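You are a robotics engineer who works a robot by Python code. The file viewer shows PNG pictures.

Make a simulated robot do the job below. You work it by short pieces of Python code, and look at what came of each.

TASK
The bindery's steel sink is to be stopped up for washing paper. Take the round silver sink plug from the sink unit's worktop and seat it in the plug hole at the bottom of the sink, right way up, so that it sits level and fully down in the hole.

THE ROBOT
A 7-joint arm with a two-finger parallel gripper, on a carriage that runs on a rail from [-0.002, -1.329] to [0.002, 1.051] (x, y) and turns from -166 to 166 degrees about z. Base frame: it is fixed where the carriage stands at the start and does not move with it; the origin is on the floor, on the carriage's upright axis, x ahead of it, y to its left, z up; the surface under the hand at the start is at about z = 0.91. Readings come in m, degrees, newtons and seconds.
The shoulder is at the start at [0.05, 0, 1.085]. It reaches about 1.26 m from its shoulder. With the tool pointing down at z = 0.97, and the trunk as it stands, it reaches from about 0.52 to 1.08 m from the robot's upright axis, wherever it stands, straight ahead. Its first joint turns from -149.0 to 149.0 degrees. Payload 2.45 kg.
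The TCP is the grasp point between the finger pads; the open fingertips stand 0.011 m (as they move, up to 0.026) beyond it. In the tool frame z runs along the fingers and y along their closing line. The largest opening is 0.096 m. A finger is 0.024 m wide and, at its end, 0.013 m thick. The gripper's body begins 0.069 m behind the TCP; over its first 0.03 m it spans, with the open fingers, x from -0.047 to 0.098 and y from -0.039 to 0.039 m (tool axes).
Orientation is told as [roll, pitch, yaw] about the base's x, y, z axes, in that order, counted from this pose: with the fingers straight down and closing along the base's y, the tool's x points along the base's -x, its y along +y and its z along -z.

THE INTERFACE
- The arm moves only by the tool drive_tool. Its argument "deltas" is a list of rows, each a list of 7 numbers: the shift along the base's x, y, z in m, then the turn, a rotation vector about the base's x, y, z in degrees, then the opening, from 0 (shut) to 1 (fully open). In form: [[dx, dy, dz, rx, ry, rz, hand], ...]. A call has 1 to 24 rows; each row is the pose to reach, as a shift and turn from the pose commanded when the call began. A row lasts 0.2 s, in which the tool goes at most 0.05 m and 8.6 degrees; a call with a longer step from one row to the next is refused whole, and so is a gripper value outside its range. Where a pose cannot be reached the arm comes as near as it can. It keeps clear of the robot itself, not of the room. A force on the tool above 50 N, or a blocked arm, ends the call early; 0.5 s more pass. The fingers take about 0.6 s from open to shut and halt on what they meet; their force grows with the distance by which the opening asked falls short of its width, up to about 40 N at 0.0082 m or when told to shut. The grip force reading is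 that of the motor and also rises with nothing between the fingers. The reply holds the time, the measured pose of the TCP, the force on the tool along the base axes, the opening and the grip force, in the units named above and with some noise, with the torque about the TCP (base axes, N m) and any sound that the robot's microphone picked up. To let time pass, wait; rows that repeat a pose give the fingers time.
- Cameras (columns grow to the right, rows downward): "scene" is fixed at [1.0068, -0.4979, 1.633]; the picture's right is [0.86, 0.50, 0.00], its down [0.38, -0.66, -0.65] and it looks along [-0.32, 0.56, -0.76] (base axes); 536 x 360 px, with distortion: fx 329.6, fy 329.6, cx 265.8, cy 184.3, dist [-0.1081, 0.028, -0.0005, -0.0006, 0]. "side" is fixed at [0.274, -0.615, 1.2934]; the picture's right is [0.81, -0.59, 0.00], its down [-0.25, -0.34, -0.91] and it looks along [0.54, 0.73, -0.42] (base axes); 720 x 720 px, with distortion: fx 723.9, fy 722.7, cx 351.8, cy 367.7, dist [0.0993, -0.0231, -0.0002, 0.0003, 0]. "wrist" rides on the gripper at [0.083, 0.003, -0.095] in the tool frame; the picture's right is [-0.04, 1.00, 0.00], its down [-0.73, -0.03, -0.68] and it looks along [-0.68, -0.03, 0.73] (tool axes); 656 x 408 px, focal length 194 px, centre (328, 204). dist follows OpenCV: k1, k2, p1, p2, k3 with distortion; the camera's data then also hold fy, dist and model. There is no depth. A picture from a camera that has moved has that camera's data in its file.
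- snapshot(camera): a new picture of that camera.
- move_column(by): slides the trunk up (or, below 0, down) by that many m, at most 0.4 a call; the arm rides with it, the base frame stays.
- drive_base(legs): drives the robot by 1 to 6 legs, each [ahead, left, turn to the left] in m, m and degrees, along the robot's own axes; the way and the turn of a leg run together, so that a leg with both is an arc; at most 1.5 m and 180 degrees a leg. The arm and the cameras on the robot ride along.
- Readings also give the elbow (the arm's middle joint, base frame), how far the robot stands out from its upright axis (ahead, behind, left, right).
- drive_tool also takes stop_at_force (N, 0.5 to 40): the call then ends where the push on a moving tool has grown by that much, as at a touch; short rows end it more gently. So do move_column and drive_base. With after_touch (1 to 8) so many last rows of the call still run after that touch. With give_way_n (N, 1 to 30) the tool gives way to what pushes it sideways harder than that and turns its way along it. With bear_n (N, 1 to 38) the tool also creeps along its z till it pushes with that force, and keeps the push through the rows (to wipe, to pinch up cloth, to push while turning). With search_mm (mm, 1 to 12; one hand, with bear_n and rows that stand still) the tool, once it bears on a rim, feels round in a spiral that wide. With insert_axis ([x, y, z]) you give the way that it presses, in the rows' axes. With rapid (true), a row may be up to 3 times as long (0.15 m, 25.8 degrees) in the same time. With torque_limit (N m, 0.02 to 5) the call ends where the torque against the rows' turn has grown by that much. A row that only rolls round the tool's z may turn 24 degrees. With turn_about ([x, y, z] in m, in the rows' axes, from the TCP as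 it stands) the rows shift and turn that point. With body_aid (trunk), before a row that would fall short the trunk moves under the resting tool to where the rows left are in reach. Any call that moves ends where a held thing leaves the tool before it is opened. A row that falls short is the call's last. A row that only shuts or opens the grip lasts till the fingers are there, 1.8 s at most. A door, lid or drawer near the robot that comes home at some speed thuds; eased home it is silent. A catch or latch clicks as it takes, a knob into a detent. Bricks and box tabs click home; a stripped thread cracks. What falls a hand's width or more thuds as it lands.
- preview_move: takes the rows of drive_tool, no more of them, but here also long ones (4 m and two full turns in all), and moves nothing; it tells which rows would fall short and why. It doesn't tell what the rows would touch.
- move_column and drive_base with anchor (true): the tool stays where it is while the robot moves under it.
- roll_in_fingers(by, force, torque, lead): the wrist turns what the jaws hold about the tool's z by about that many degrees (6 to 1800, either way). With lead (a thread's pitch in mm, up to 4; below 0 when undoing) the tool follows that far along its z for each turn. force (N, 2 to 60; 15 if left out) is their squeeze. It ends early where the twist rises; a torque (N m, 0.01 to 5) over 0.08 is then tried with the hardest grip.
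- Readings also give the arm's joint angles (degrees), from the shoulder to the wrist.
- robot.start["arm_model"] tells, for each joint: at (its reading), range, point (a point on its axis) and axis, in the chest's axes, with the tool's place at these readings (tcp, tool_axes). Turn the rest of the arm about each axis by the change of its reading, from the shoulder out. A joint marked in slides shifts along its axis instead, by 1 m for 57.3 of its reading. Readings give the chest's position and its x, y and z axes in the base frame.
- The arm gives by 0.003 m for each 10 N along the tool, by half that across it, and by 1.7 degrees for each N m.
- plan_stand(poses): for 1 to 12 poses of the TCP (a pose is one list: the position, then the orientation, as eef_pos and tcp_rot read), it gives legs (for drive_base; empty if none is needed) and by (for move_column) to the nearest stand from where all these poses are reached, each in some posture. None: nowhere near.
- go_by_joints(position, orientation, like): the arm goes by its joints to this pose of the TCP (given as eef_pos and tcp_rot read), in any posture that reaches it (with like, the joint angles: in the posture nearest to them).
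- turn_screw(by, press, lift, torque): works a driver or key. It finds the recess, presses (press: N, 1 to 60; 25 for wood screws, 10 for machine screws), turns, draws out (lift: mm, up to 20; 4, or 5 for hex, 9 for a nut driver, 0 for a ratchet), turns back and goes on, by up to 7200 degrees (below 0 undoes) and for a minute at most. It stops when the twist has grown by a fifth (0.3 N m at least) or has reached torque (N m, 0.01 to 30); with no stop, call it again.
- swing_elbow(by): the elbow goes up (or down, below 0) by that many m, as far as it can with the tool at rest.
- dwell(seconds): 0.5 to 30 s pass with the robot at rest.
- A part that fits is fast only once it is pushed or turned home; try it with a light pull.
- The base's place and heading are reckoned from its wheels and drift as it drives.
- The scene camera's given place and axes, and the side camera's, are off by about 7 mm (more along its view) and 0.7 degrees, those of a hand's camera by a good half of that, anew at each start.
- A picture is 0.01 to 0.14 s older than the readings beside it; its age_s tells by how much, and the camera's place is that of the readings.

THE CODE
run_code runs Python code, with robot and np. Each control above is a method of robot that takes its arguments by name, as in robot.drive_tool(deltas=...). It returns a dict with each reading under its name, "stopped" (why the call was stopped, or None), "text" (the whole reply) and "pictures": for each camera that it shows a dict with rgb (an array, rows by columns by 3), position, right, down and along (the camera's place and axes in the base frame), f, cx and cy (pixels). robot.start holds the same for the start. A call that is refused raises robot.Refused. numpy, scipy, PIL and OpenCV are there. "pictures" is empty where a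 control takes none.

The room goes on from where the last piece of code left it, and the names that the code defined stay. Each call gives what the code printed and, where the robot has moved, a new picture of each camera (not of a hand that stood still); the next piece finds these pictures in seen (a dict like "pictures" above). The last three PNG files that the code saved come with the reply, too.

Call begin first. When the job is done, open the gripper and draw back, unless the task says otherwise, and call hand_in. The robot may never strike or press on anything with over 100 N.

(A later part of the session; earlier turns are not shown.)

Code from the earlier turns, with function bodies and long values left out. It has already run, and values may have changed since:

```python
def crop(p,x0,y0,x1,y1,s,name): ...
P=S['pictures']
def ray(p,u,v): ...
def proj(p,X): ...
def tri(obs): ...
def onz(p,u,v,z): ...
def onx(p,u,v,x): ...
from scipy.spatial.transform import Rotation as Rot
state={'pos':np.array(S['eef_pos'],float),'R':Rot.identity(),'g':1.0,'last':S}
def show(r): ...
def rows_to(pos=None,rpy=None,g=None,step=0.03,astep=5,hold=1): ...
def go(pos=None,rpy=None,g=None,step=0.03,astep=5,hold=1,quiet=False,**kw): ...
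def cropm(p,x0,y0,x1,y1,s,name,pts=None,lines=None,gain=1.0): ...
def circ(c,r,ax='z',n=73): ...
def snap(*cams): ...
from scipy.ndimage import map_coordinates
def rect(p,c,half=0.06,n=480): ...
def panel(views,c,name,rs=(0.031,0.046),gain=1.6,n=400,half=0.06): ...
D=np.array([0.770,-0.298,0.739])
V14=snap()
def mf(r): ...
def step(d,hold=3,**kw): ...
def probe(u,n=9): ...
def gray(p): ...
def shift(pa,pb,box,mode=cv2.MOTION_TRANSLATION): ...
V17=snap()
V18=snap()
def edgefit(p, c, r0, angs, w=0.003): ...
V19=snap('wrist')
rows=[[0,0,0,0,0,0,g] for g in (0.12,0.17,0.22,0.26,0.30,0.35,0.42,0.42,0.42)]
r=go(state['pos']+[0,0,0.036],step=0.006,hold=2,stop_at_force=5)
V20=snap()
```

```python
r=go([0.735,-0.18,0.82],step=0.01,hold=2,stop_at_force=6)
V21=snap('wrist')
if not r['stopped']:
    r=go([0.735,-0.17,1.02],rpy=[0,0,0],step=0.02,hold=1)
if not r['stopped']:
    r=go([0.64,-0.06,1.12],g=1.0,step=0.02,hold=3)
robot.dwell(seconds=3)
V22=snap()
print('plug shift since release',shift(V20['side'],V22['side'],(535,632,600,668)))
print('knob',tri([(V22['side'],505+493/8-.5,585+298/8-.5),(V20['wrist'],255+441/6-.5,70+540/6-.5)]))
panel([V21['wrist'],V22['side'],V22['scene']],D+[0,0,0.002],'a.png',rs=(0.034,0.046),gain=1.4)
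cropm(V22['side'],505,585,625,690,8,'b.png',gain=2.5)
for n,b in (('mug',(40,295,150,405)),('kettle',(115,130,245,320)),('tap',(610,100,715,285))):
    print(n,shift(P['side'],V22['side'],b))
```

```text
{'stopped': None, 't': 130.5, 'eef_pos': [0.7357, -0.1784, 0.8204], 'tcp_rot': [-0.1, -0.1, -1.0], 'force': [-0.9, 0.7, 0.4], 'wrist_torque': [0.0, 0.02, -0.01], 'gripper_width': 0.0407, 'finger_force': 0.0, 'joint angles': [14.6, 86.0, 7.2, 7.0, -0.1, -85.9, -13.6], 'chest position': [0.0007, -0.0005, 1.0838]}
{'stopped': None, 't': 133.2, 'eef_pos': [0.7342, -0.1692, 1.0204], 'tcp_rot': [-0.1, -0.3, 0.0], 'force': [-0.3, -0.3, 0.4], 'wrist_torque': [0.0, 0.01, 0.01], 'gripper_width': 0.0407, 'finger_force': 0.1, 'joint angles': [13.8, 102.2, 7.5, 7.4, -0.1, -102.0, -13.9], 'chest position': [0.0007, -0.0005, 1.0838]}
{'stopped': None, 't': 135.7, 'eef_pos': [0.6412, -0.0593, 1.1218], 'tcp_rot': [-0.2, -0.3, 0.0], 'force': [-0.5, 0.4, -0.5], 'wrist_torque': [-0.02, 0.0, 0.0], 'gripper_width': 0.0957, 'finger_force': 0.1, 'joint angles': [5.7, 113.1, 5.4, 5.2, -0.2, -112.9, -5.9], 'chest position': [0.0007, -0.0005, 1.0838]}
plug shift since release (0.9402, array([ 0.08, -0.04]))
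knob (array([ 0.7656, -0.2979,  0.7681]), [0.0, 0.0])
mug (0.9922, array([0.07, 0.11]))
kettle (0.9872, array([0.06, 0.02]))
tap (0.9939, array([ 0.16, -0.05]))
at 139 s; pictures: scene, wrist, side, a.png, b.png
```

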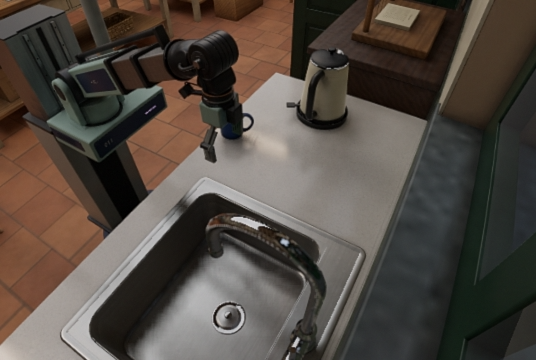

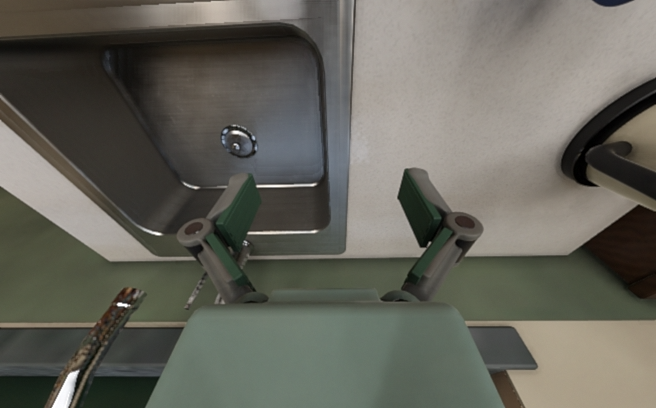

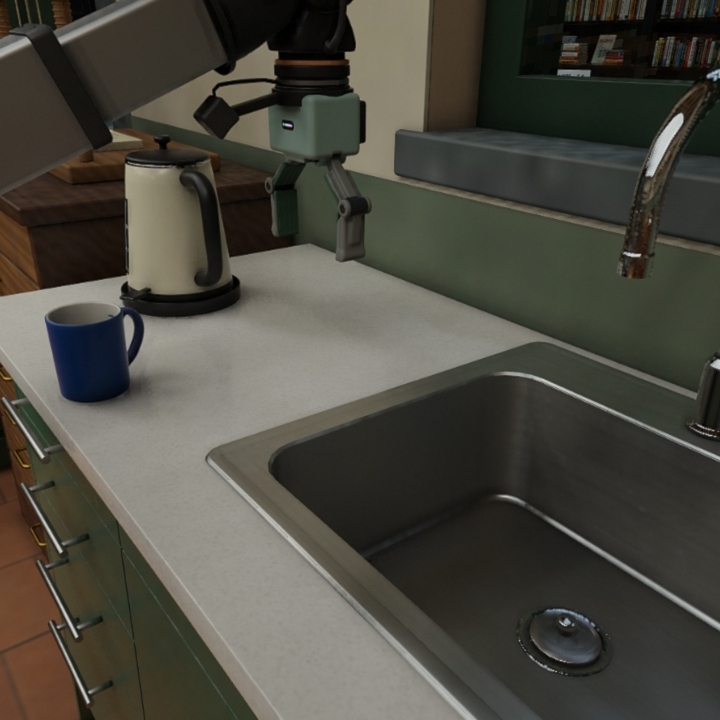

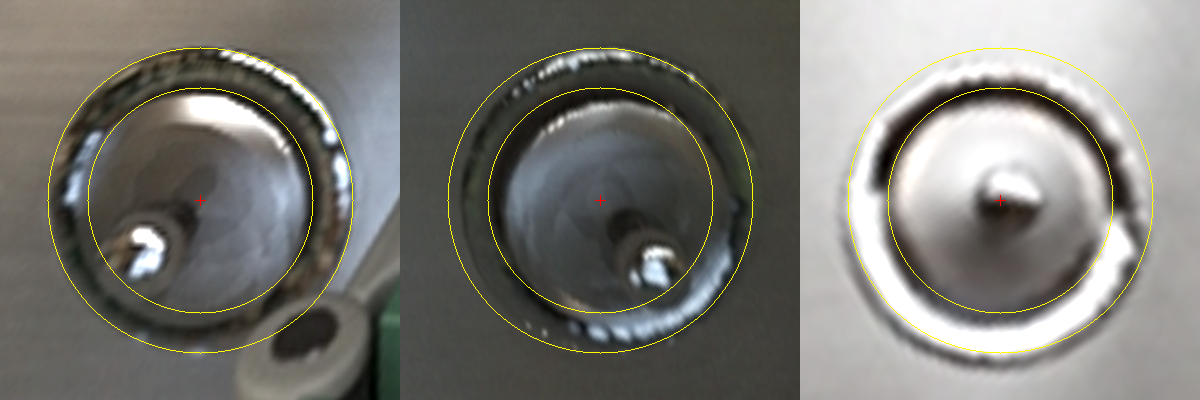

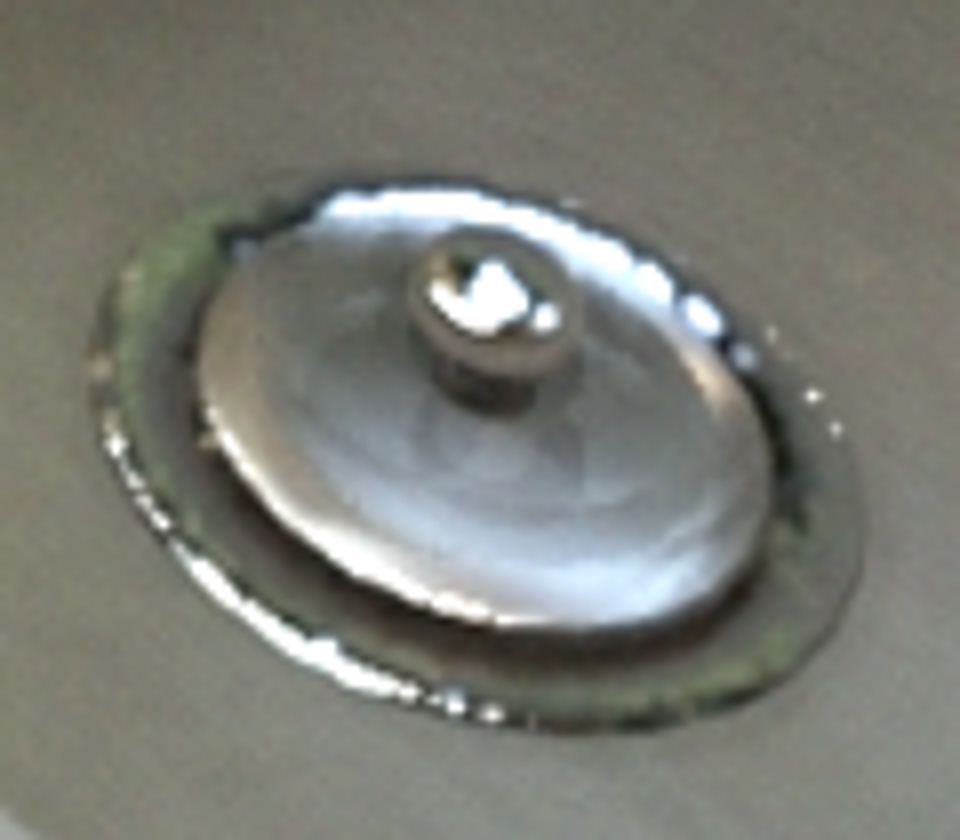

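Request:
hand_in()

```text
Handed in.
```

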